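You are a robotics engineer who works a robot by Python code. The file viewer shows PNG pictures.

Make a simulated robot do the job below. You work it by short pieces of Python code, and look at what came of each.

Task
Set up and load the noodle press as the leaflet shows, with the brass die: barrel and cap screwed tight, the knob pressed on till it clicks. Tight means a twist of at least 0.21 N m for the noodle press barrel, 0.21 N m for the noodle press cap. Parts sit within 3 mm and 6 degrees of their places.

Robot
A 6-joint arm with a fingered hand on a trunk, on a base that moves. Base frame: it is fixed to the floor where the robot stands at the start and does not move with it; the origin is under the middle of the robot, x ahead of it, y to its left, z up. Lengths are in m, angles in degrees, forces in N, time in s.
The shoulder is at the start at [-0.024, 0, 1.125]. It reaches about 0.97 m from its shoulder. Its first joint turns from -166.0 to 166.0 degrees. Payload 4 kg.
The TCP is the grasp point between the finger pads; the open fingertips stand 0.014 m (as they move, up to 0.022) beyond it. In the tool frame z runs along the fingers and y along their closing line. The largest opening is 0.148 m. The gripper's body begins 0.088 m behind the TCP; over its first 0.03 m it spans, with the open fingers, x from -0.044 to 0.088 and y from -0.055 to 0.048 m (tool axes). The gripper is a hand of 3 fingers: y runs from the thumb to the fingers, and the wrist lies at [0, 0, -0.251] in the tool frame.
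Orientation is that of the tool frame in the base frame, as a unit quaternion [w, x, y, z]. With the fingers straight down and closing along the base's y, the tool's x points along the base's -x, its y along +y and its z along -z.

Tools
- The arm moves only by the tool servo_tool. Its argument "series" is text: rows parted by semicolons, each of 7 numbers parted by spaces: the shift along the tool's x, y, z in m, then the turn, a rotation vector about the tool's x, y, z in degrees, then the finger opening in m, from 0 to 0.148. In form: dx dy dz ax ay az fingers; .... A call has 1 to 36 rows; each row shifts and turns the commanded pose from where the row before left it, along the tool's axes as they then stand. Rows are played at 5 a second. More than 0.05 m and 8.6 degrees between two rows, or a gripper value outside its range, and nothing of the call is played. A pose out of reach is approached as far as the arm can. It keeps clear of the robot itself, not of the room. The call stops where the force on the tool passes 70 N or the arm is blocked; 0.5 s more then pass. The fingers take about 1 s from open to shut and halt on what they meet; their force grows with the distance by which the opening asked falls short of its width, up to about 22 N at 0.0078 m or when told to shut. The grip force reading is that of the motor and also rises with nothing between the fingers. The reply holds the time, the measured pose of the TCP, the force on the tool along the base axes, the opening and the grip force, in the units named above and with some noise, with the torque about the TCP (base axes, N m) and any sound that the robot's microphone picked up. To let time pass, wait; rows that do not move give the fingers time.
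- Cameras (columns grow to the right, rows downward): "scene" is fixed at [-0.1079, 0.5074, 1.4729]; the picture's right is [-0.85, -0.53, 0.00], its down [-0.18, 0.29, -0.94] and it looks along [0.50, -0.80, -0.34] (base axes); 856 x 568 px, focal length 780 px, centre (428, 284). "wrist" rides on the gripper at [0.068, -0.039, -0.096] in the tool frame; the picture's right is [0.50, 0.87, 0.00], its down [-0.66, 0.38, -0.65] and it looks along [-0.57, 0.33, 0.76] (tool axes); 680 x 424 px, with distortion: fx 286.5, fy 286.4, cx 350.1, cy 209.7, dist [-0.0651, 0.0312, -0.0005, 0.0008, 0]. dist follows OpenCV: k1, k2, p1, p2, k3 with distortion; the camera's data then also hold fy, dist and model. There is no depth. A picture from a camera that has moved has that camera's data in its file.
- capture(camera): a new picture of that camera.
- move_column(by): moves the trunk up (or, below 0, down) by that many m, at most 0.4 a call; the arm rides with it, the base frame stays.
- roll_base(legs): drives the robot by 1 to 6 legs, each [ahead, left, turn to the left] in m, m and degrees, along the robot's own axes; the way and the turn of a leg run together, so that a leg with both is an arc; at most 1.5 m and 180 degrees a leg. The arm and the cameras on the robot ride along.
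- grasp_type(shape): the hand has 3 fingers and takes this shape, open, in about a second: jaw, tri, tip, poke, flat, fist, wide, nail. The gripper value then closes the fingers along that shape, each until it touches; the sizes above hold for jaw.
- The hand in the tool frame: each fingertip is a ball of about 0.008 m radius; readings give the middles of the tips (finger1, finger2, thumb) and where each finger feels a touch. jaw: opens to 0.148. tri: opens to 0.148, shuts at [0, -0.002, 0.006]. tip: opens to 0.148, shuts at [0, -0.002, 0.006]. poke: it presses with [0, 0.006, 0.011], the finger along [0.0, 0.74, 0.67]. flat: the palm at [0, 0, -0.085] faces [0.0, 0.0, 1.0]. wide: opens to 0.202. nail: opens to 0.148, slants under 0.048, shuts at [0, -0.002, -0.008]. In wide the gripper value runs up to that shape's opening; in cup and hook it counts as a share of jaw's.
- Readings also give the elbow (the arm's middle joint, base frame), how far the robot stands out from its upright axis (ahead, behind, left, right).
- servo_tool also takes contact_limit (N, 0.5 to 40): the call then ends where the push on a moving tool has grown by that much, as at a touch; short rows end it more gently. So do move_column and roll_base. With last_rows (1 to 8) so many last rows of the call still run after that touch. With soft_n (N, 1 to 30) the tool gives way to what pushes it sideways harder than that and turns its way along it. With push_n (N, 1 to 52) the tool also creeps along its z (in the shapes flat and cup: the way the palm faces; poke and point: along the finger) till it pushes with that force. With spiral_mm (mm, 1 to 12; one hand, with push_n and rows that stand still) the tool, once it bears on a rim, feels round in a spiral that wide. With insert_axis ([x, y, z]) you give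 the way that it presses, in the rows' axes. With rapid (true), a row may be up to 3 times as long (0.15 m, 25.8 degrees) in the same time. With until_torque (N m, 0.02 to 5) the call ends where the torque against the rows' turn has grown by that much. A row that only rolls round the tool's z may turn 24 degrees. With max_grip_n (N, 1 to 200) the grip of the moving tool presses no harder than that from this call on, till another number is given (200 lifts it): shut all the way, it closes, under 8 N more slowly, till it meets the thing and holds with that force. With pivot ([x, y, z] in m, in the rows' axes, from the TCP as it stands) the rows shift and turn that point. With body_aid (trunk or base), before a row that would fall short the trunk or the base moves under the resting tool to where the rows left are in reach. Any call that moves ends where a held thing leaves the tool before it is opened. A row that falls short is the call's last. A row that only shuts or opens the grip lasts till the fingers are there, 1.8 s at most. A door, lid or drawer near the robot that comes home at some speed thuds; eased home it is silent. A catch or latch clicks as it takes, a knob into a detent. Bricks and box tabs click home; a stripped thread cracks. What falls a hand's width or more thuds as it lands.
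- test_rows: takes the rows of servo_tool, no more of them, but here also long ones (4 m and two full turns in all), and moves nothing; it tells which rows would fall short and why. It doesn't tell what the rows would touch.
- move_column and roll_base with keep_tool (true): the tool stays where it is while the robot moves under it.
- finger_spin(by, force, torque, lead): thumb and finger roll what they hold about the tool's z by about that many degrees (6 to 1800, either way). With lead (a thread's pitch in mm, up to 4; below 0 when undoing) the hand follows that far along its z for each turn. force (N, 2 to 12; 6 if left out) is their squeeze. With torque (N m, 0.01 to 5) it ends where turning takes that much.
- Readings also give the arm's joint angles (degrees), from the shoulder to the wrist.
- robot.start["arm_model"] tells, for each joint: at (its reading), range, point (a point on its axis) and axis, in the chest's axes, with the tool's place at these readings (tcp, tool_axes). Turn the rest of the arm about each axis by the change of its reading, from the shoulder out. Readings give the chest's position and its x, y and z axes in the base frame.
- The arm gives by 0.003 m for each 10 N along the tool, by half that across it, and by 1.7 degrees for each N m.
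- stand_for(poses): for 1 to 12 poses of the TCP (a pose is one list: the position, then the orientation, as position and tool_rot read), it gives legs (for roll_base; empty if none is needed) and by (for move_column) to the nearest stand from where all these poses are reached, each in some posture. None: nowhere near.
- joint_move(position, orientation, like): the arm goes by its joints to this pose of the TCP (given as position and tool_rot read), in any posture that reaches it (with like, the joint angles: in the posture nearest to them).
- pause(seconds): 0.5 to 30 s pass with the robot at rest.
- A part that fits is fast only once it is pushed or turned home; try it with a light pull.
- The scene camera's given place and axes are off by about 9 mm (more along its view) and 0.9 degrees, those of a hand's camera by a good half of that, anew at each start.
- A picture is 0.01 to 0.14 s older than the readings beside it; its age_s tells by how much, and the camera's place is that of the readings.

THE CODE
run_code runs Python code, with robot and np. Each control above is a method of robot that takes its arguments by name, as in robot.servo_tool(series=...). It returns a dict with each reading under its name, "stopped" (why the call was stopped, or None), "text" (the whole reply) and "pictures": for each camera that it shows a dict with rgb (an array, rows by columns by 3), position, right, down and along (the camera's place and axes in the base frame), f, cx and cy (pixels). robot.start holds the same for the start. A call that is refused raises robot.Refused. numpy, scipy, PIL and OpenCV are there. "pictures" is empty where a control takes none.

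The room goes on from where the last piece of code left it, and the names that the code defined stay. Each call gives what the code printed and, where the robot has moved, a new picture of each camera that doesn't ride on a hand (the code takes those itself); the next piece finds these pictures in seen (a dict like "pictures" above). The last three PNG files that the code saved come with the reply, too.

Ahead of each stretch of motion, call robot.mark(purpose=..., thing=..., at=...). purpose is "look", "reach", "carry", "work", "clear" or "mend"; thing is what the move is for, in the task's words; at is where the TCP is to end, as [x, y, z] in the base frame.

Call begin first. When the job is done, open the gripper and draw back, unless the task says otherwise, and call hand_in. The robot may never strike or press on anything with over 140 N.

Request:
begin()

```text
The code runs in /workdir/runs/start0.
time: 0.0
position: [0.1729, -0.2992, 1.2102]
tool_rot: [-0.001, 0.0, 1.0, 0.0]
contact_force: [0.1, -0.6, 1.1]
torque: [-0.01, -0.03, -0.02]
width: 0.1479
gripper_force: 0.0
shape: jaw
fingertips: [[0.0706, 0.0408, 0.0059], [-0.0711, 0.0408, 0.0058], [-0.0005, -0.0822, 0.0063]]
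joint angles: [63.3, -7.6, 0.0, 107.0, 7.0, 77.3, -154.6]
elbow: [0.0213, 0.0091, 1.5007]
trunk travel left (down, up): [-0.275, 0.042]
robot x, y, heading: [0.0008, 0.0043, 0.1]
stands out: [0.26, 0.278, 0.358, 0.39]
chest position: [-0.0543, -0.0008, 1.1299]
chest axes: [[0.9912, 0.0, -0.1322], [0.0, 1.0, 0.0], [0.1322, 0.0, 0.9912]]
at 0 s; pictures: scene
```

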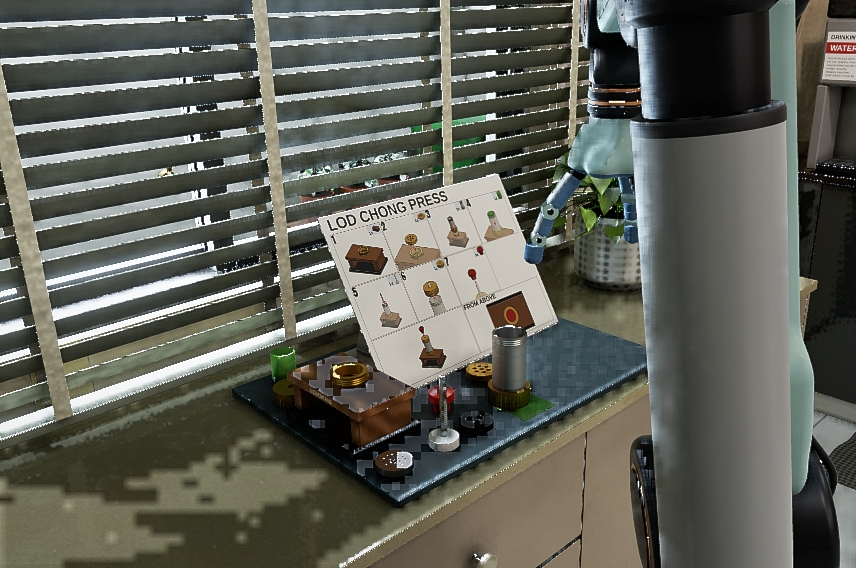

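```python
import numpy as np, cv2
from PIL import Image
print({k:(v if k!='pictures' else list(v.keys())) for k,v in robot.start.items()})
s=robot.capture(camera='scene'); w=robot.capture(camera='wrist')
print(s.keys())
S=s['pictures']['scene']; W=w['pictures']['wrist']
print({k:v for k,v in S.items() if k!='rgb'})
print({k:v for k,v in W.items() if k!='rgb'})
def crop(P,box,sc,name):
    im=Image.fromarray(P['rgb'] if isinstance(P,dict) else P).crop(box)
    im=im.resize((int(im.width*sc),int(im.height*sc)),Image.LANCZOS); im.save(name)
crop(S,(310,165,570,395),5,'leaf.png')
crop(S,(230,310,580,515),4,'parts.png')
crop(W,(0,0,680,424),2,'w.png')
```

```text
{'stopped': None, 'text': 'time: 0.0\nposition: [0.1729, -0.2992, 1.2102]\ntool_rot: [-0.001, 0.0, 1.0, 0.0]\ncontact_force: [0.1, -0.6, 1.1]\ntorque: [-0.01, -0.03, -0.02]\nwidth: 0.1479\ngripper_force: 0.0\nshape: jaw\nfingertips: [[0.0706, 0.0408, 0.0059], [-0.0711, 0.0408, 0.0058], [-0.0005, -0.0822, 0.0063]]\njoint angles: [63.3, -7.6, 0.0, 107.0, 7.0, 77.3, -154.6]\nelbow: [0.0213, 0.0091, 1.5007]\ntrunk travel left (down, up): [-0.275, 0.042]\nrobot x, y, heading: [0.0008, 0.0043, 0.1]\nstands out: [0.26, 0.278, 0.358, 0.39]\nchest position: [-0.0543, -0.0008, 1.1299]\nchest axes: [[0.9912, 0.0, -0.1322], [0.0, 1.0, 0.0], [0.1322, 0.0, 0.9912]]', 'time': 0.0, 'position': [0.1729, -0.2992, 1.2102], 'tool_rot': [-0.001, 0.0, 1.0, 0.0], 'contact_force': [0.1, -0.6, 1.1], 'torque': [-0.01, -0.03, -0.02], 'width': 0.1479, 'gripper_force': 0.0, 'shape': 'jaw', 'fingertips': [[0.0706, 0.0408, 0.0059], [-0.0711, 0.0408, 0.0058], [-0.0005, -0.0822, 0.0063]], 'joint angles': [63.3, -7.6, 0.0, 107.0, 7.0, 77.3, -154.6], 'elbow': [0.0213, 0.0091, 1.5007], 'trunk travel left (down, up)': [-0.275, 0.042], 'robot x, y, heading':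 [0.0008, 0.0043, 0.1], 'stands out': [0.26, 0.278, 0.358, 0.39], 'chest position': [-0.0543, -0.0008, 1.1299], 'chest axes': [[0.9912, 0.0, -0.1322], [0.0, 1.0, 0.0], [0.1322, 0.0, 0.9912]], 'pictures': ['scene', 'wrist'], 'arm_model': {'at': [63.31, -7.61, 0.0, 106.97, 6.97, 77.29, -154.65], 'range': [[-164.0, 164.0], [-84.0, 118.0], [0.0, 0.0], [2.0, 147.0], [-164.0, 164.0], [-115.0, 115.0], [-172.0, 172.0]], 'point': [[0.03, 0.0, -0.1675], [0.03, 0.0, 0.0], [0.0233, 0.0133, 0.1113], [0.0247, 0.0106, 0.3761], [0.0765, -0.0924, 0.3957], [0.1806, -0.2996, 0.3574], [0.1899, -0.2996, 0.2881]], 'axis': [[0.0, 0.0, -1.0], [0.8935, 0.4491, 0.0], [0.0, 0.0, 0.0], [0.8935, 0.4491, 0.0], [0.4432, -0.8816, -0.1626], [0.8957, 0.4282, 0.1197], [0.1325, -0.0001, -0.9912]], 'slides': [False, False, False, False, False, False, False], 'tcp': [0.2138, -0.2996, 0.109], 'tool_axes': [[-0.9912, 0.0, -0.1325], [0.0, 1.0, -0.0001], [0.1325, -0.0001, -0.9912]]}}
dict_keys(['stopped', 'text', 'taken', 'pictures'])
{'position': array([-0.1079,  0.5074,  1.4729]), 'right': array([-0.849 , -0.5284,  0.    ]), 'down': array([-0.1804,  0.2899, -0.9399]), 'along': array([ 0.4966, -0.798 , -0.3415]), 'f': 780.3, 'cx': 428.0, 'cy': 284.0, 'age_s': 0.05}
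{'position': array([ 0.1039, -0.3388,  1.3045]), 'right': array([-4.999e-01,  8.660e-01, -7.000e-04]), 'down': array([0.6551, 0.3787, 0.6538]), 'along': array([ 0.5664,  0.3263, -0.7567]), 'f': 286.5, 'cx': 350.1, 'cy': 209.7, 'fy': 286.4, 'dist': array([-0.0651,  0.0312, -0.0005,  0.0008,  0.    ]), 'model': 'radial', 'age_s': 0.031}
at 0 s; pictures: leaf.png, parts.png, w.png
```

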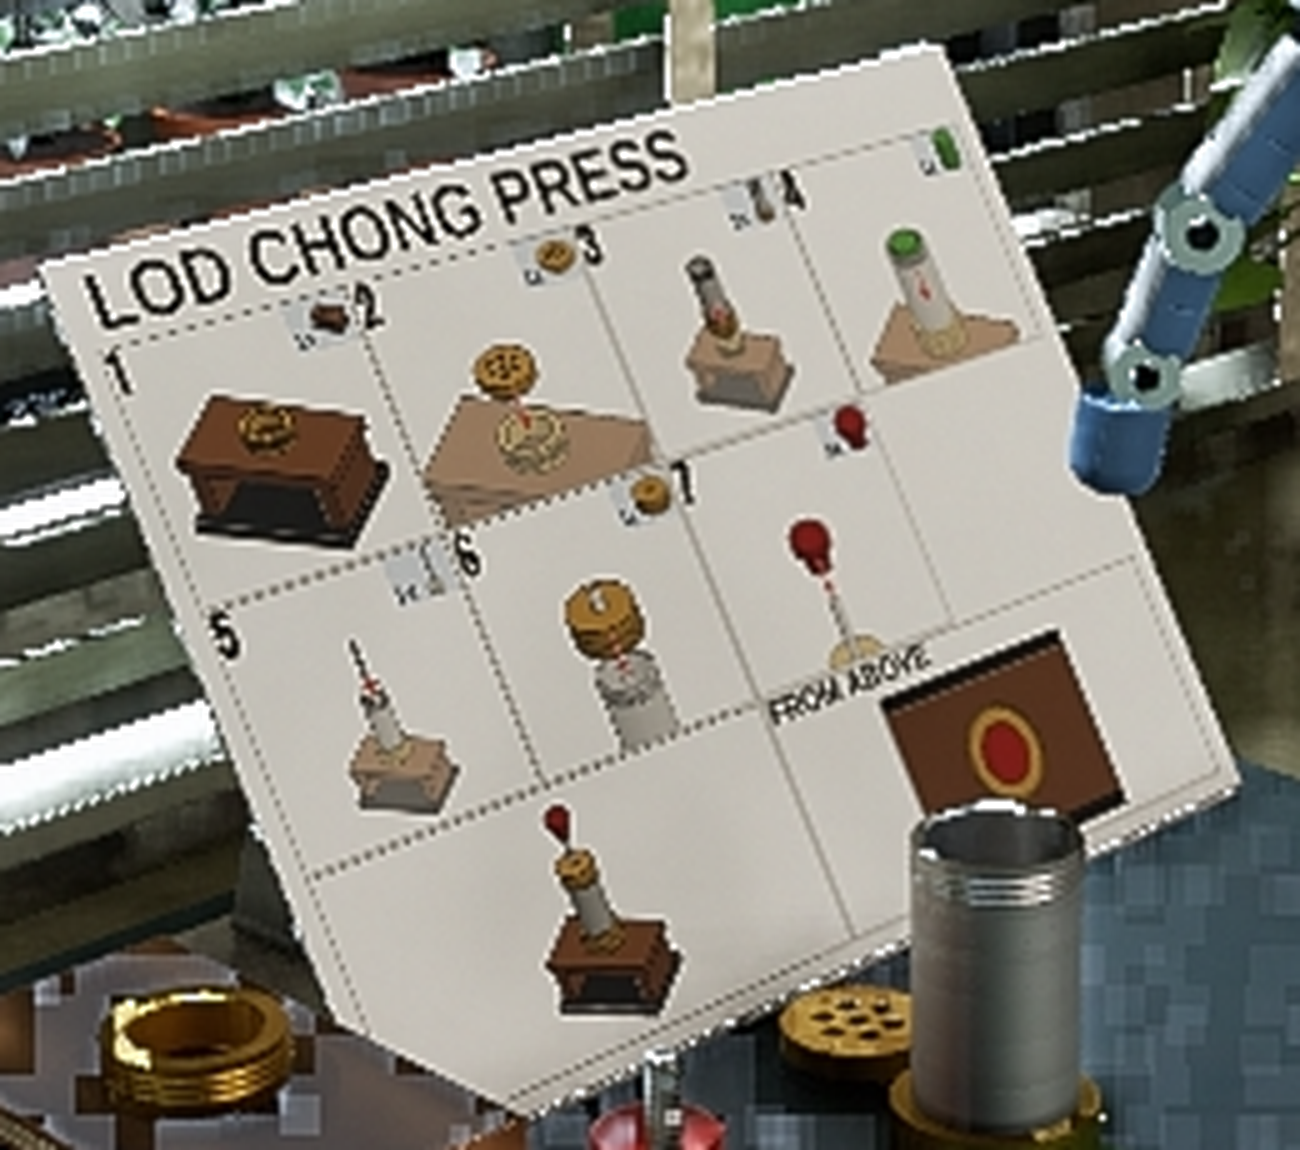

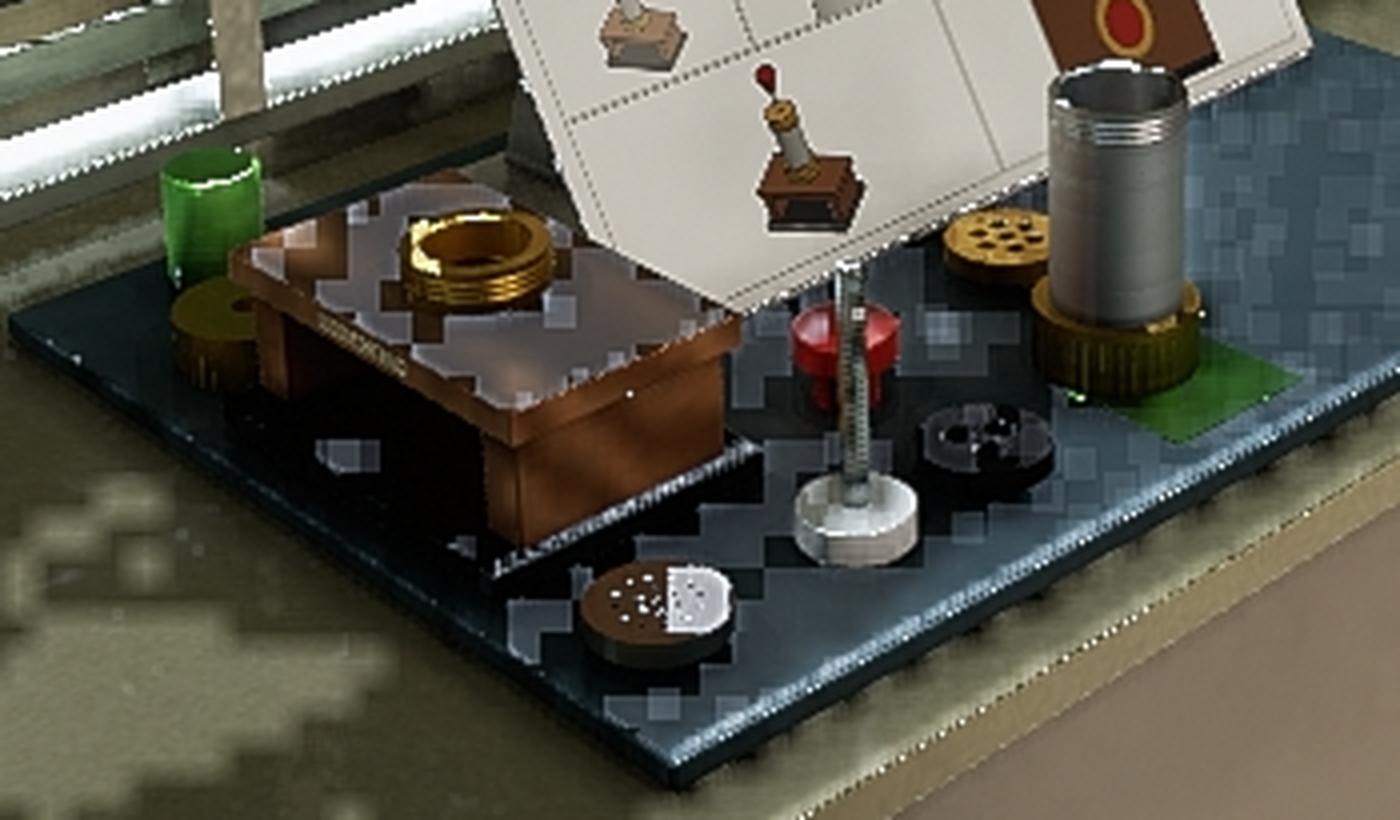

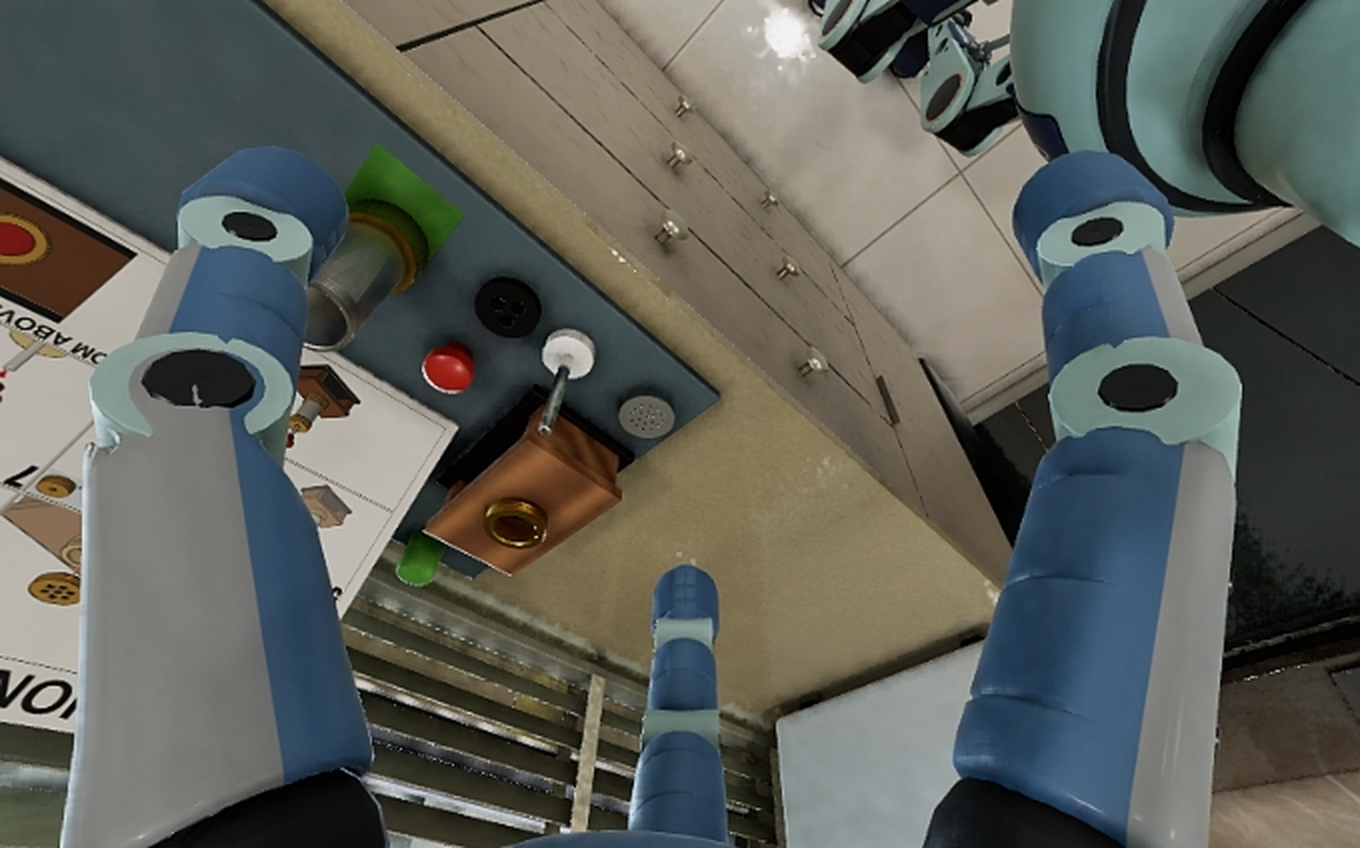

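```python
from scipy.spatial.transform import Rotation as Rot
from scipy.optimize import least_squares
np.set_printoptions(precision=4,suppress=True,linewidth=160)
def camR(P): return np.array([P['right'],P['down'],P['along']],float)
def Kof(P): return np.array([[P['f'],0,P['cx']],[0,P.get('fy',P['f']),P['cy']],[0,0,1.]])
def ray(P,u,v):
    d=P.get('dist',None)
    p=cv2.undistortPointsIter(np.array([[[u,v]]],float),Kof(P),None if d is None else np.array(d,float),None,None,(3,50,1e-9)).ravel()
    r=camR(P).T@np.array([p[0],p[1],1]); return np.array(P['position'],float),r/np.linalg.norm(r)
def proj(P,X):
    X=np.atleast_2d(X); c=(X-P['position'])@camR(P).T
    x=c[:,0]/c[:,2]; y=c[:,1]/c[:,2]
    d=P.get('dist',None)
    if d is not None:
        r2=x*x+y*y; k=1+d[0]*r2+d[1]*r2*r2+d[4]*r2**3
        x,y=x*k+2*d[2]*x*y+d[3]*(r2+2*x*x), y*k+d[2]*(r2+2*y*y)+2*d[3]*x*y
    return np.c_[P['f']*x+P['cx'],P.get('fy',P['f'])*y+P['cy']]
def tri(obs):
    A=np.zeros((3,3));b=np.zeros(3);rs=[]
    for P,u,v in obs:
        o,r=ray(P,u,v);M=np.eye(3)-np.outer(r,r);A+=M;b+=M@o;rs.append((o,M))
    X=np.linalg.solve(A,b);return X,[round(float(np.linalg.norm(M@(X-o))),4) for o,M in rs]
def onz(P,u,v,z):
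    o,r=ray(P,u,v);return o+r*(z-o[2])/r[2]
sp=lambda x,y:(S,230+x/4,310+y/4)
wp=lambda x,y:(W,x/2,y/2)
pts={'neck top':((478,240),(516,525)),'steel die':((657,603),(647,417)),'black die':((987,440),(506,308)),'knob top':((846,325),(447,369)),'stem top':((848,265),(544,430)),'piston top':((856,497),(568,355)),'dough top':((212,166),(415,570)),'mat corner':((674,762),(719,396)),'barrel top':((1117,90),(322,318)),'stand c1':((515,412),(622,496)),'stand c2':((232,255),(511,575))}
for k,(a,b) in pts.items(): print(k,*tri([sp(*a),wp(*b)]))
```

```text
neck top [ 0.5184 -0.2816  0.9862] [0.0072, 0.0072]
steel die [ 0.4031 -0.216   0.9143] [0.0111, 0.0111]
black die [ 0.3581 -0.3587  0.9174] [0.0101, 0.0101]
knob top [ 0.4279 -0.382   0.9323] [0.0078, 0.0078]
stem top [ 0.3795 -0.3012  1.0054] [0.0086, 0.0086]
piston top [ 0.3769 -0.3012  0.9168] [0.0089, 0.0089]
dough top [ 0.703  -0.3454  0.9457] [0.008, 0.008]
mat corner [ 0.3632 -0.1658  0.8972] [0.0106, 0.0106]
barrel top [ 0.3495 -0.444   1.0215] [0.0066, 0.0066]
stand c1 [ 0.4525 -0.2121  0.9705] [0.0083, 0.0083]
stand c2 [ 0.6155 -0.2583  0.9686] [0.011, 0.011]
at 0 s; pictures: none, as the robot has not moved
```

```python
def cap(cam,n=4):
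    Ps=[robot.capture(camera=cam)['pictures'][cam] for i in range(n)]
    P=dict(Ps[-1]); P['rgb']=np.clip(np.mean([p['rgb'].astype(float) for p in Ps],0)+.5,0,255).astype(np.uint8)
    P['spread']=np.std([p['position'] for p in Ps],0)
    for k in ['position','right','down','along']: P[k]=np.mean([p[k] for p in Ps],0)
    return P
S0=cap('scene',8); W0=cap('wrist',8)
print(W0['spread'],np.abs(S0['rgb'].astype(int)-S['rgb']).mean())
def gam(P,g=0.6): return (255*((P['rgb'] if isinstance(P,dict) else P)/255.)**g).astype(np.uint8)
crop(gam(S0),(230,330,430,480),7,'a.png')
crop(gam(S0),(400,310,580,470),7,'b.png')
crop(gam(W0,0.7),(130,60,370,310),5,'c.png')
print(onz(S0,480,369,0.915))
```

```text
[0. 0. 0.] 0.6010987067263394
[ 0.4204 -0.5001  0.915 ]
at 0 s; pictures: a.png, b.png, c.png
```

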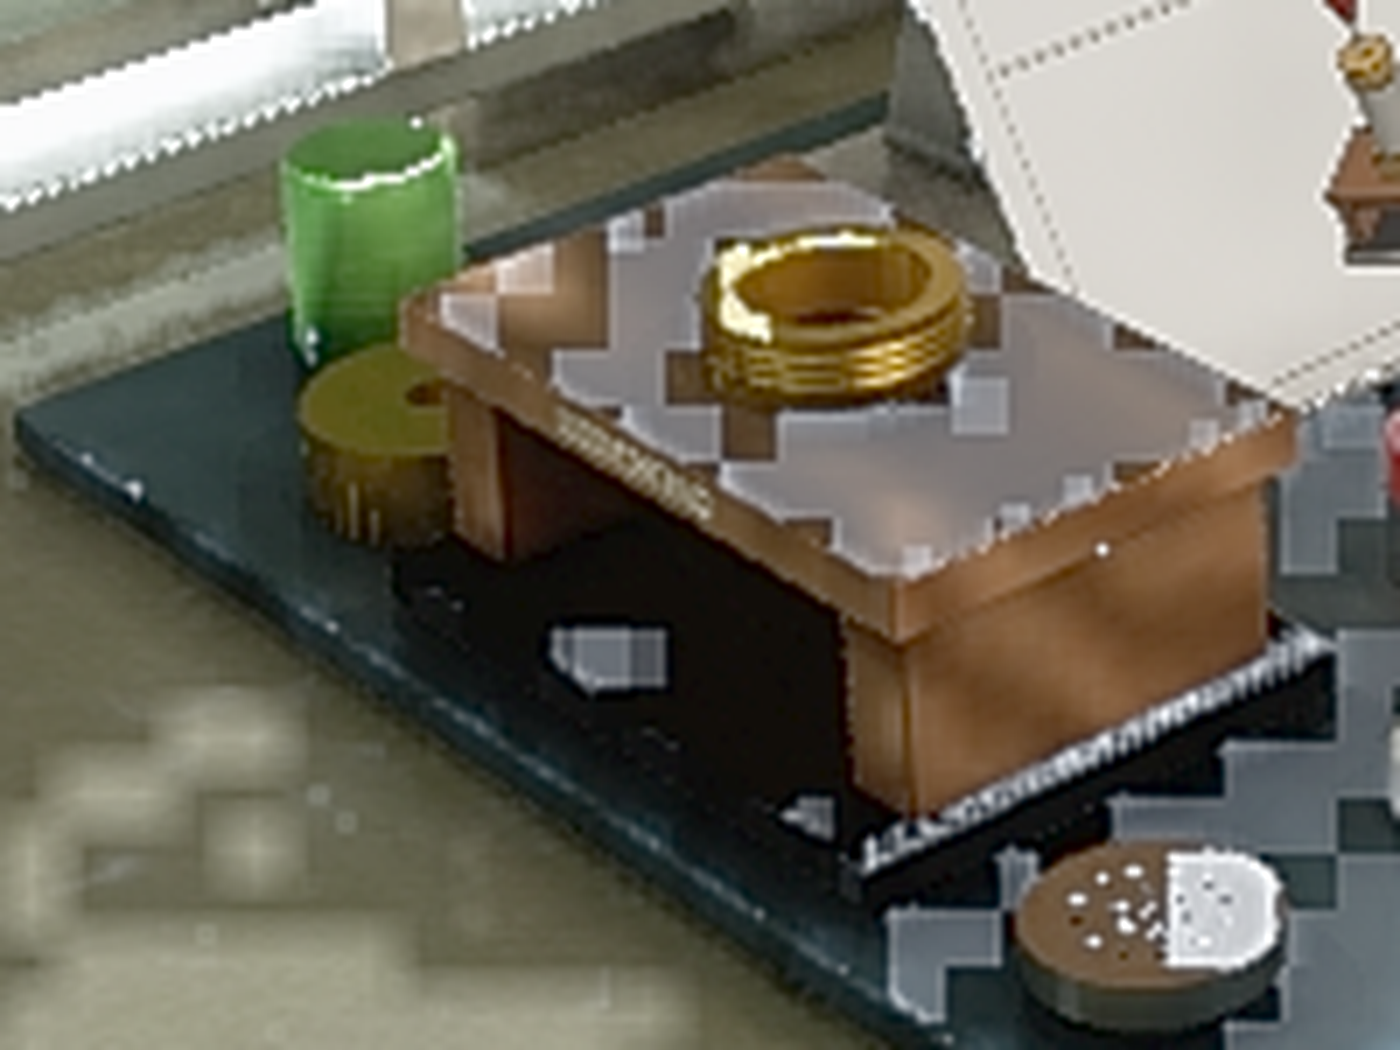

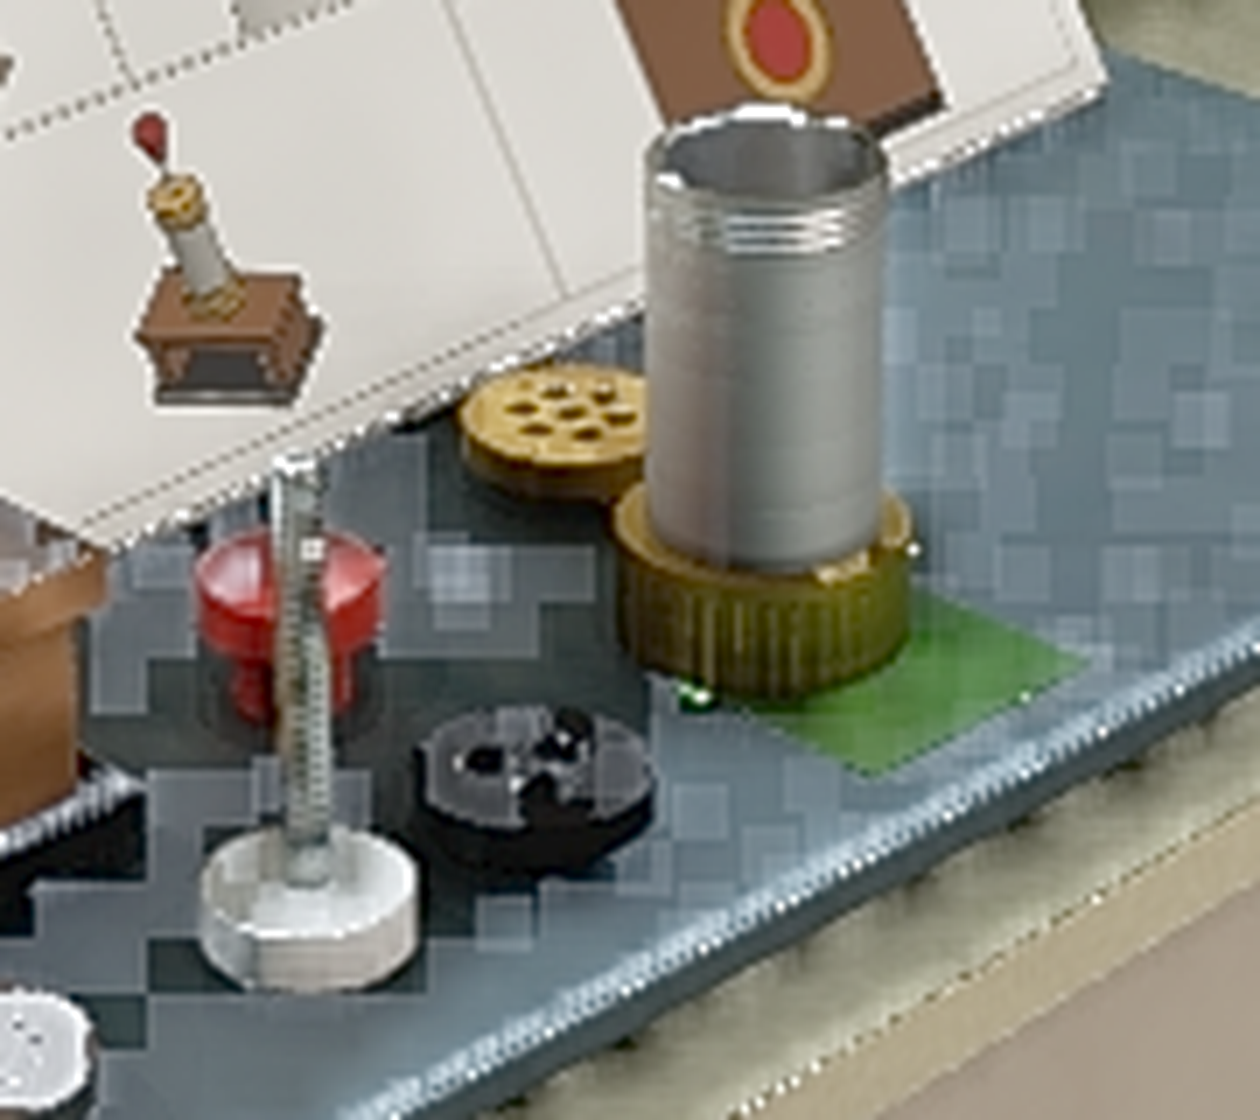

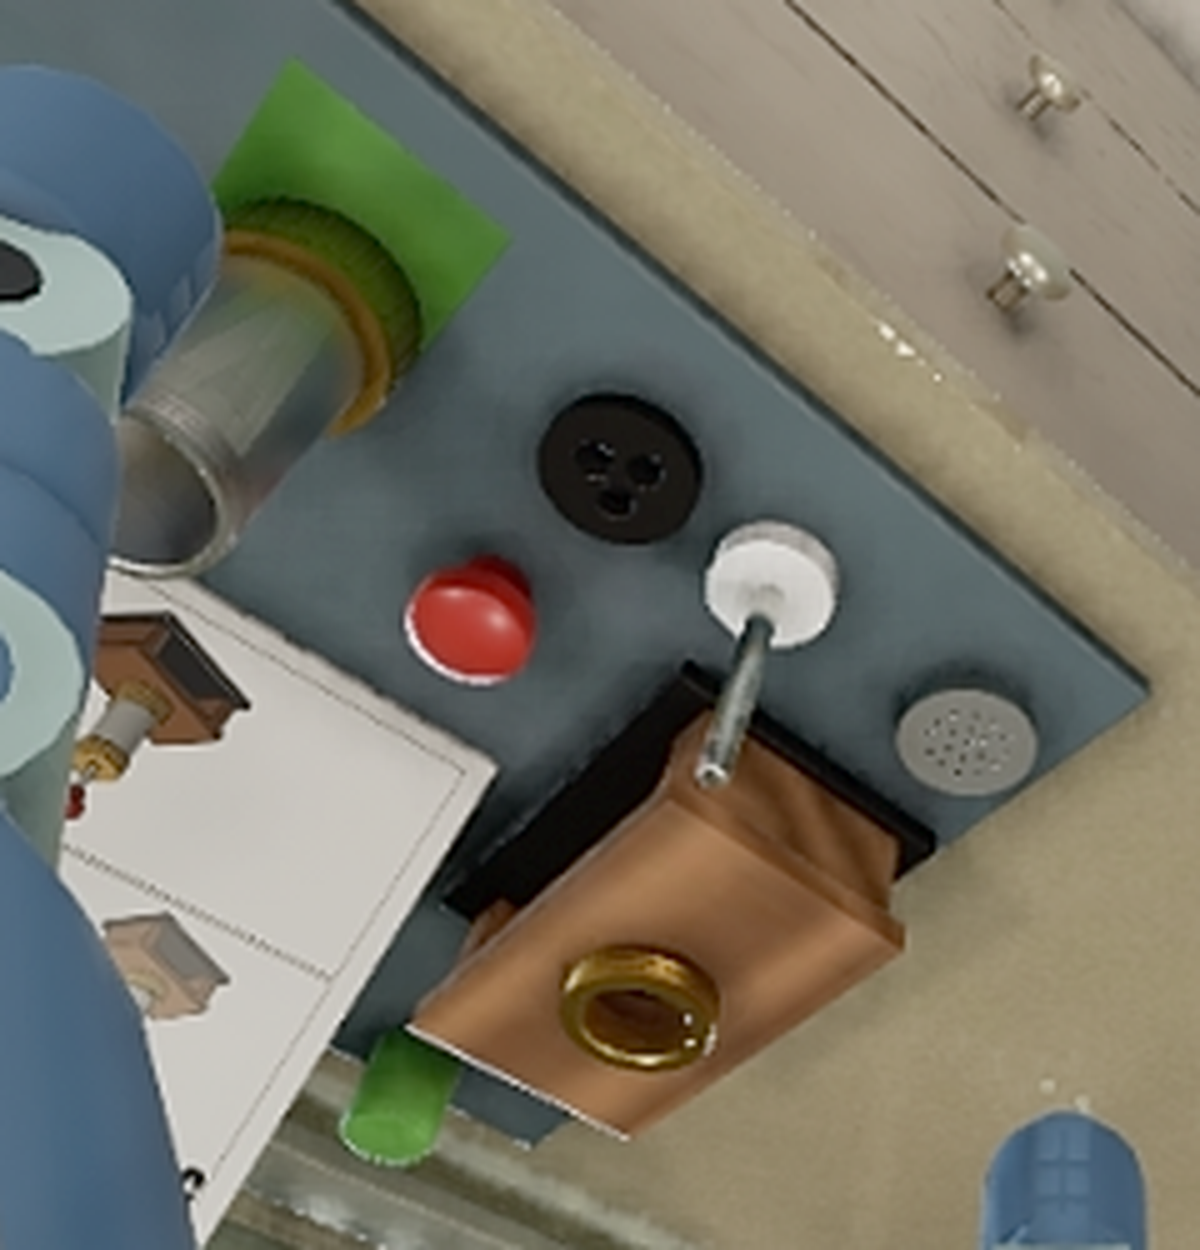

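```python
L={'asm knob':((421.4,329),(145,220)),'above red':((511.4,315.5),(6,119)),'p2 die':((411,239),(27.5,294)),'p6 icon':((440,263.8),(27.5,243)),'frame corner':((400+78/7,310+527/7),(130+463/5,60+772/5))}
XL=[]
for k,(a,b) in L.items():
    X,r=tri([(S0,*a),(W0,*b)]); print(k,X,r); XL.append(X)
XL=np.array(XL[:4]); c=XL.mean(0); n=np.linalg.svd(XL-c)[2][2]; print(c,n)
def onpl(P,u,v,c,n):
    o,r=ray(P,u,v);return o+r*((c-o)@n)/(r@n)
for uv in [(318,218),(498,174),(558,322),(415,388)]: print(onpl(S0,*uv,c,n))
print(onpl(W0,229.4,213.6,c,n))
print('green',tri([(S0,400+1088/7,310+660/7),(W0,130+293/5,60+57/5)]),tri([(S0,400+873/7,310+778/7),(W0,130+512/5,60+238/5)]))
print('mat far corner',tri([(S0,230+15/7,330+418/7),(W0,130+530/5,60+1147/5)]))
print('cap',onz(S0,230+430/7,330+395/7,0.925))
```

```text
asm knob [ 0.5153 -0.4675  0.9819] [0.0069, 0.0069]
above red [ 0.441  -0.6433  0.9592] [0.0065, 0.0065]
p2 die [ 0.5771 -0.5376  1.1038] [0.0048, 0.0048]
p6 icon [ 0.5373 -0.5644  1.0598] [0.0051, 0.0051]
frame corner [ 0.4744 -0.3661  0.9422] [0.0134, 0.0134]
[ 0.5177 -0.5532  1.0262] [-0.7913  0.2635  0.5518]
[ 0.6584 -0.4003  1.155 ]
[ 0.5409 -0.7822  1.1688]
[ 0.385  -0.7333  0.9218]
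[ 0.4833 -0.4044  0.9059]
[ 0.509  -0.3581  0.9206]
green (array([ 0.287 , -0.4719,  0.909 ]), [0.0103, 0.0103]) (array([ 0.3075, -0.4086,  0.906 ]), [0.0108, 0.0108])
mat far corner (array([ 0.76  , -0.2801,  0.8955]), [0.0136, 0.0136])
cap [ 0.6246 -0.2793  0.925 ]
at 0 s; pictures: none, as the robot has not moved
```

```python
D0=np.diag([-1.,1,-1])
def Ryaw(y): return Rot.from_euler('z',y,degrees=True).as_matrix()@D0
def q2R(q): return Rot.from_quat([q[1],q[2],q[3],q[0]]).as_matrix()
def R2q(R): q=Rot.from_matrix(R).as_quat(); return [q[3],q[0],q[1],q[2]]
def yawof(R): M=R@D0; return np.degrees(np.arctan2(M[1,0]-M[0,1],M[0,0]+M[1,1]))
class St: pass
st=St(); st.r=robot.start; st.p=np.array(robot.start['position']); st.R=q2R(robot.start['tool_rot']); st.g=0.148
LOG=[]
def upd(r,show=True):
    st.r=r; st.p=np.array(r['position']); st.R=q2R(r['tool_rot']); LOG.append({k:v for k,v in r.items() if k!='pictures'})
    if show:
        keep=[l for l in r['text'].split('\n') if not l.startswith(('elbow','stands out','chest axes','trunk travel','shape','tool_rot'))]
        print(' | '.join(keep)); print('   yaw %.2f tilt'%yawof(st.R),np.degrees(st.R[:2,2]),'stopped:',r['stopped'])
    return r
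def rows_from(poses,p0=None,R0=None):
    p=st.p.copy() if p0 is None else p0; R=st.R.copy() if R0 is None else R0; out=[]
    for q,Q,g in poses:
        d=R.T@(q-p); a=Rot.from_matrix(R.T@Q).as_rotvec(degrees=True)
        out.append('%.5f %.5f %.5f %.3f %.3f %.3f %.4f'%(*d,*a,g)); p=q;R=Q
    return ';'.join(out)
def plan(wps,vmax=0.035,amax=7.5,blend=0.03,nmin=3):
    """wps: (pos,yaw,opening); yaw unwrapped, continuing from the present one. Smooth path with rounded corners."""
    y0=yawof(st.R); y0+=360*round((getattr(st,'yaw',0)-y0)/360)
    tilt0=Rot.from_matrix(st.R@Ryaw(y0).T).as_rotvec()
    V=np.array([[*st.p,y0,st.g]]+[[*w[0],w[1],w[2]] for w in wps],float)
    seg=[max(np.linalg.norm(b[:3]-a[:3])/vmax,abs(b[3]-a[3])/amax,1e-3) for a,b in zip(V[:-1],V[1:])]
    cs=np.r_[0,np.cumsum(seg)]; T=cs[-1]
    def at(s):
        f=lambda s:np.array([np.interp(s,cs,V[:,i]) for i in range(5)])
        h=min(blend/vmax,s,T-s)
        return np.mean([f(s+e) for e in np.linspace(-h,h,9)],0)
    ramp=2.0; n=max(nmin,int(np.ceil(T+ramp)))
    t=np.linspace(0,n,n*20+1); v=np.minimum(1,np.minimum(t,n-t)/min(ramp,n/2)); s=np.cumsum(v); s=(s-s[0])/(s[-1]-s[0])*T
    P=[]
    for i in range(1,n+1):
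        x=at(s[i*20]); P.append((x[:3],Rot.from_rotvec(tilt0*(1-i/n)).as_matrix()@Ryaw(x[3]),x[4]))
    return P
def go(wps,test=False,vmax=0.035,amax=7.5,blend=0.03,nmin=3,**kw):
    P=plan(wps,vmax,amax,blend,nmin)
    if test: 
        r=robot.test_rows(series=rows_from(P)); print(len(P),r['text']); return r
    assert len(P)<=36,len(P)
    r=robot.servo_tool(series=rows_from(P),**kw); st.g=wps[-1][2]; st.yaw=wps[-1][1]
    return upd(r)
st.yaw=0
go([((0.33,-0.40,1.17),12,0.148),((0.42,-0.50,1.07),22,0.07),((0.42,-0.50,0.915),22,0.07)],test=True)
AM=robot.start['arm_model']
def fk(q,chest_p,chest_R):
    R=np.eye(3);t=np.zeros(3)
    for i in range(7):
        ax=np.array(AM['axis'][i]); 
        if np.linalg.norm(ax)<.5: continue
        Ri=Rot.from_rotvec(ax/np.linalg.norm(ax)*np.radians(q[i]-AM['at'][i])).as_matrix(); pt=np.array(AM['point'][i])
        t=t+R@(pt-Ri@pt); R=R@Ri
    p=R@np.array(AM['tcp'])+t; Q=R@np.array(AM['tool_axes']).T
    return chest_p+chest_R@p, chest_R@Q
def ik(p,Q,q0=None):
    cp=np.array(st.r['chest position']); cR=np.array(st.r['chest axes']).T
    q0=np.array(st.r['joint angles'] if q0 is None else q0,float)
    def f(q):
        a,B=fk(q,cp,cR); return np.r_[(a-p)*10,Rot.from_matrix(B.T@Q).as_rotvec(),q[2]]
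    return least_squares(f,q0).x
for p,y in [((0.42,-0.5,1.07),22),((0.42,-0.5,0.915),22),((0.518,-0.28,1.0),22),((0.518,-0.28,1.1),0),((0.35,-0.444,1.0),0),((0.7,-0.345,0.94),0),((0.625,-0.28,0.92),0),((0.518,-0.28,1.22),0)]:
    print(p,y,ik(np.array(p),Ryaw(y)).round(1))
```

```text
17 every row is in reach
fingertips at the last pose, as now bent (base frame): [[0.339, -0.489, 0.908], [0.471, -0.436, 0.909], [0.451, -0.576, 0.909]]
(0.42, -0.5, 1.07) 22 [  50.3   47.7    0.    43.9    5.9   83.5 -162.7]
(0.42, -0.5, 0.915) 22 [  48.9   54.4    0.    56.8    6.4   64.  -163.5]
(0.518, -0.28, 1.0) 22 [  28.2   36.6    0.    73.4    4.    63.3 -141.8]
(0.518, -0.28, 1.1) 0 [  28.8   32.3   -0.    64.3    3.8   76.8 -119.4]
(0.35, -0.444, 1.0) 0 [  51.3   33.9    0.    82.     6.9   59.6 -144.6]
(0.7, -0.345, 0.94) 0 [  25.9   73.1   -0.    12.1    3.4   72.1 -115.8]
(0.625, -0.28, 0.92) 0 [  23.6   62.2    0.    35.8    3.1   75.  -114.3]
(0.518, -0.28, 1.22) 0 [  29.6   34.1    0.    41.1    3.8   98.1 -118.8]
at 0 s; pictures: scene
```

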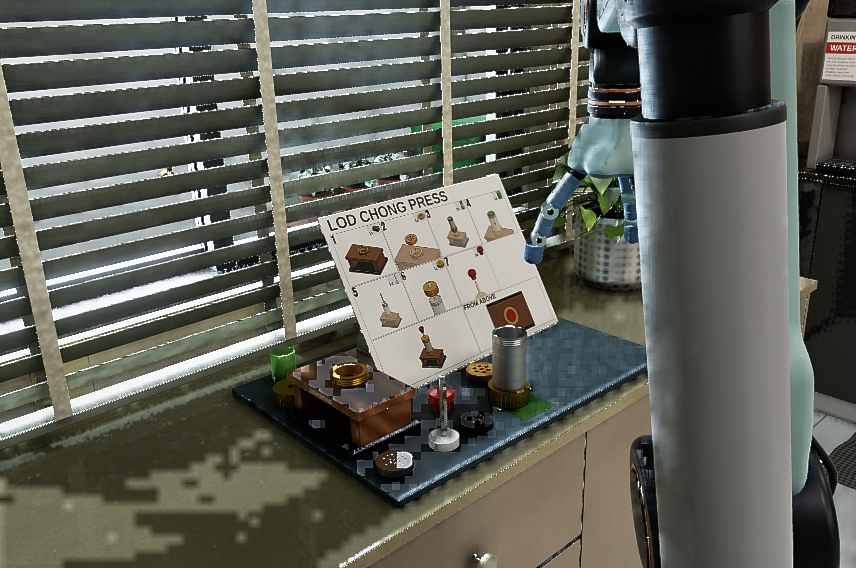

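```python
robot.mark(purpose='reach',thing='brass die',at=[0.42,-0.50,0.92])
r=go([((0.35,-0.43,1.15),15,0.135)])
VIEWS=[]
def snap(name=None,n=4,sc=2,g=0.8):
    P=cap('wrist',n); P['tp']=st.p.copy(); P['tR']=st.R.copy(); P['tips']=np.array(st.r['fingertips']); VIEWS.append(P)
    if name: crop(gam(P,g),(0,0,680,424),sc,name)
    return P
W0['tp']=np.array(robot.start['position']);W0['tR']=q2R(robot.start['tool_rot']);W0['tips']=np.array(robot.start['fingertips'])
W1=snap('w.png'); S1=cap('scene',4)
print(W1['tR'].T@(W1['position']-W1['tp']), W0['tR'].T@(W0['position']-W0['tp']))
print(camR(W1)@W1['tR'],camR(W0)@W0['tR'])
```

```text
time: 2.2 | position: [0.3499, -0.4334, 1.1481] | contact_force: [0.2, -0.1, -0.6] | torque: [0.0, -0.03, 0.01] | width: 0.1347 | gripper_force: 0.0 | fingertips: [[0.0659, 0.0376, 0.0059], [-0.0658, 0.0383, 0.0054], [-0.0003, -0.0752, 0.0062]] | joint angles: [52.3, 26.1, 0.0, 69.9, 6.1, 79.5, -157.9] | joints allow a turn about the tool's z of: [330.0, -10.0] | robot x, y, heading: [0.0008, 0.0043, 0.1] | chest position: [-0.0543, -0.0009, 1.1299]
   yaw 14.59 tilt [0. 0.] stopped: None
[ 0.0689 -0.0376 -0.0964] [ 0.0692 -0.0396 -0.0942]
[[ 0.5025  0.8646 -0.0001]
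 [-0.6539  0.3798 -0.6544]
 [-0.5657  0.3289  0.7561]] [[ 0.4999  0.866   0.0017]
 [-0.6538  0.3787 -0.6551]
 [-0.5679  0.3263  0.7556]]
at 2 s; pictures: scene, w.png
```

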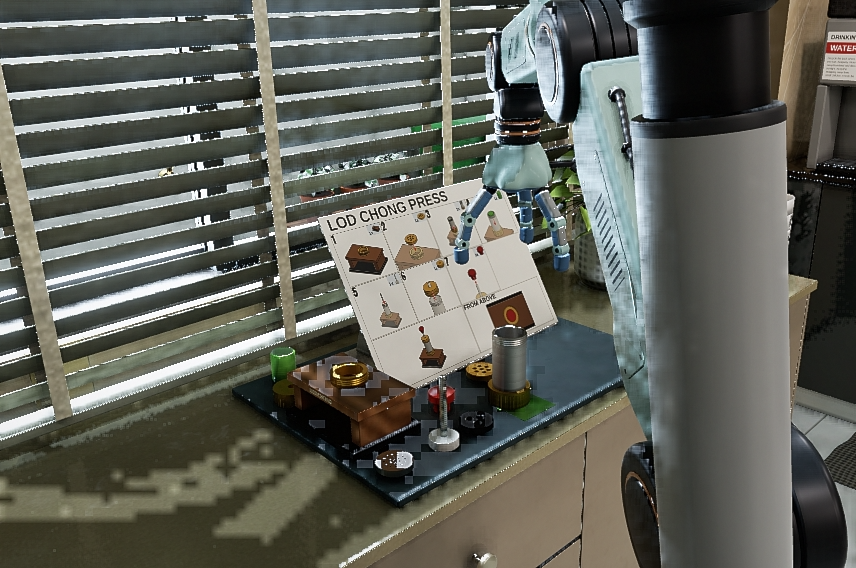

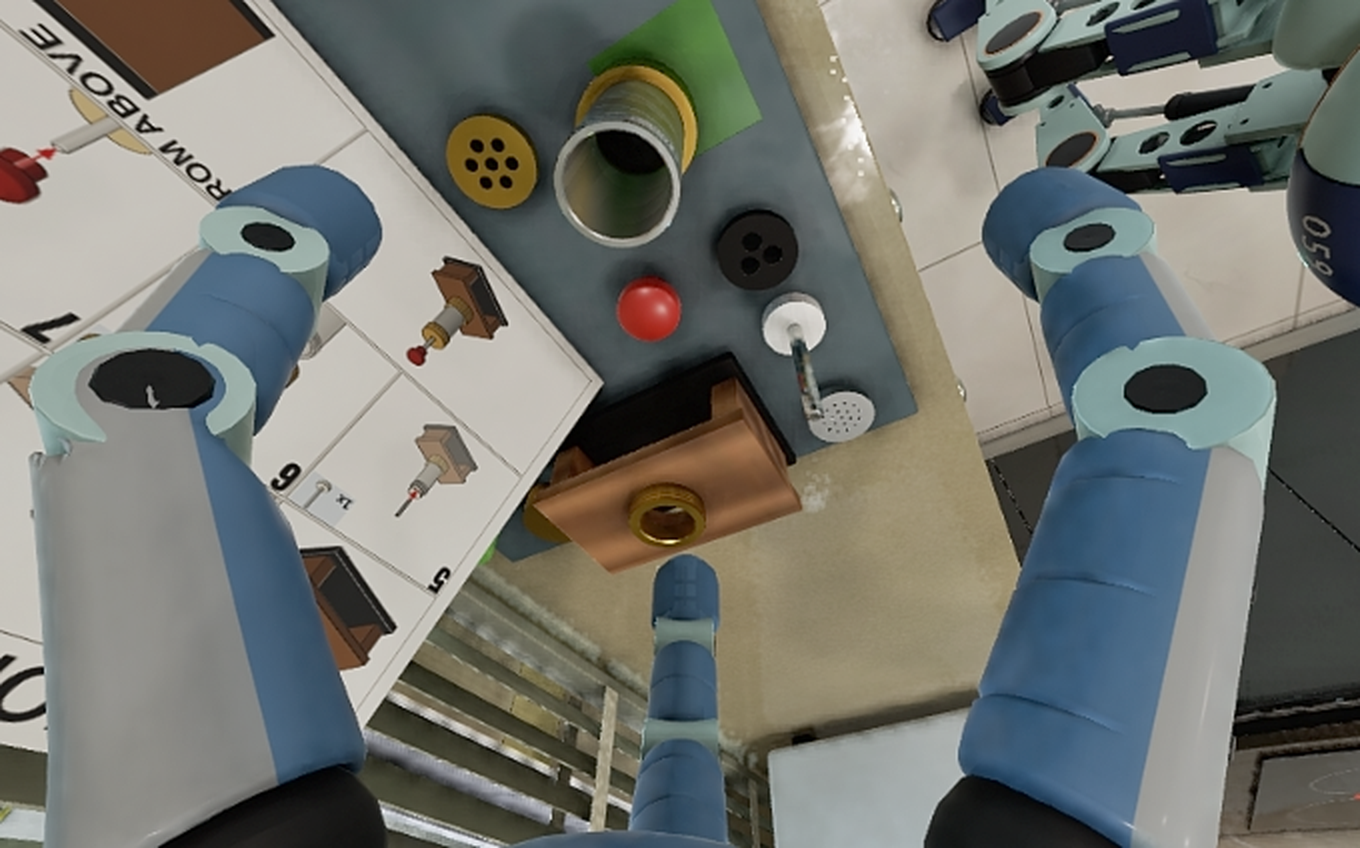

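```python
from PIL import ImageDraw
def grid(P,box,sc,name,g=0.8,step=10,marks=None,lines=None):
    im=Image.fromarray(gam(P,g)).crop(box); im=im.resize((int(im.width*sc),int(im.height*sc)),Image.BICUBIC); d=ImageDraw.Draw(im)
    T=lambda u,v:((u+.5-box[0])*sc,(v+.5-box[1])*sc)
    for u in range((box[0]//step+1)*step,box[2],step):
        x=T(u,0)[0]; d.line([x,0,x,8],fill=(255,0,0)); d.text((x+2,8),str(u),fill=(255,255,0))
    for v in range((box[1]//step+1)*step,box[3],step):
        y=T(0,v)[1]; d.line([0,y,8,y],fill=(255,0,0)); d.text((10,y-5),str(v),fill=(255,255,0))
    for m in (marks if marks is not None else []):
        x,y=T(*m[:2]); d.ellipse([x-2,y-2,x+2,y+2],fill=(255,0,255))
    for l in (lines or []):
        d.line([T(*m) for m in l],fill=(0,255,255))
    im.save(name)
grid(W1,(200,0,480,150),5,'a.png'); grid(W1,(200,130,480,310),5,'b.png')
```

```text
at 2 s; pictures: a.png, b.png
```

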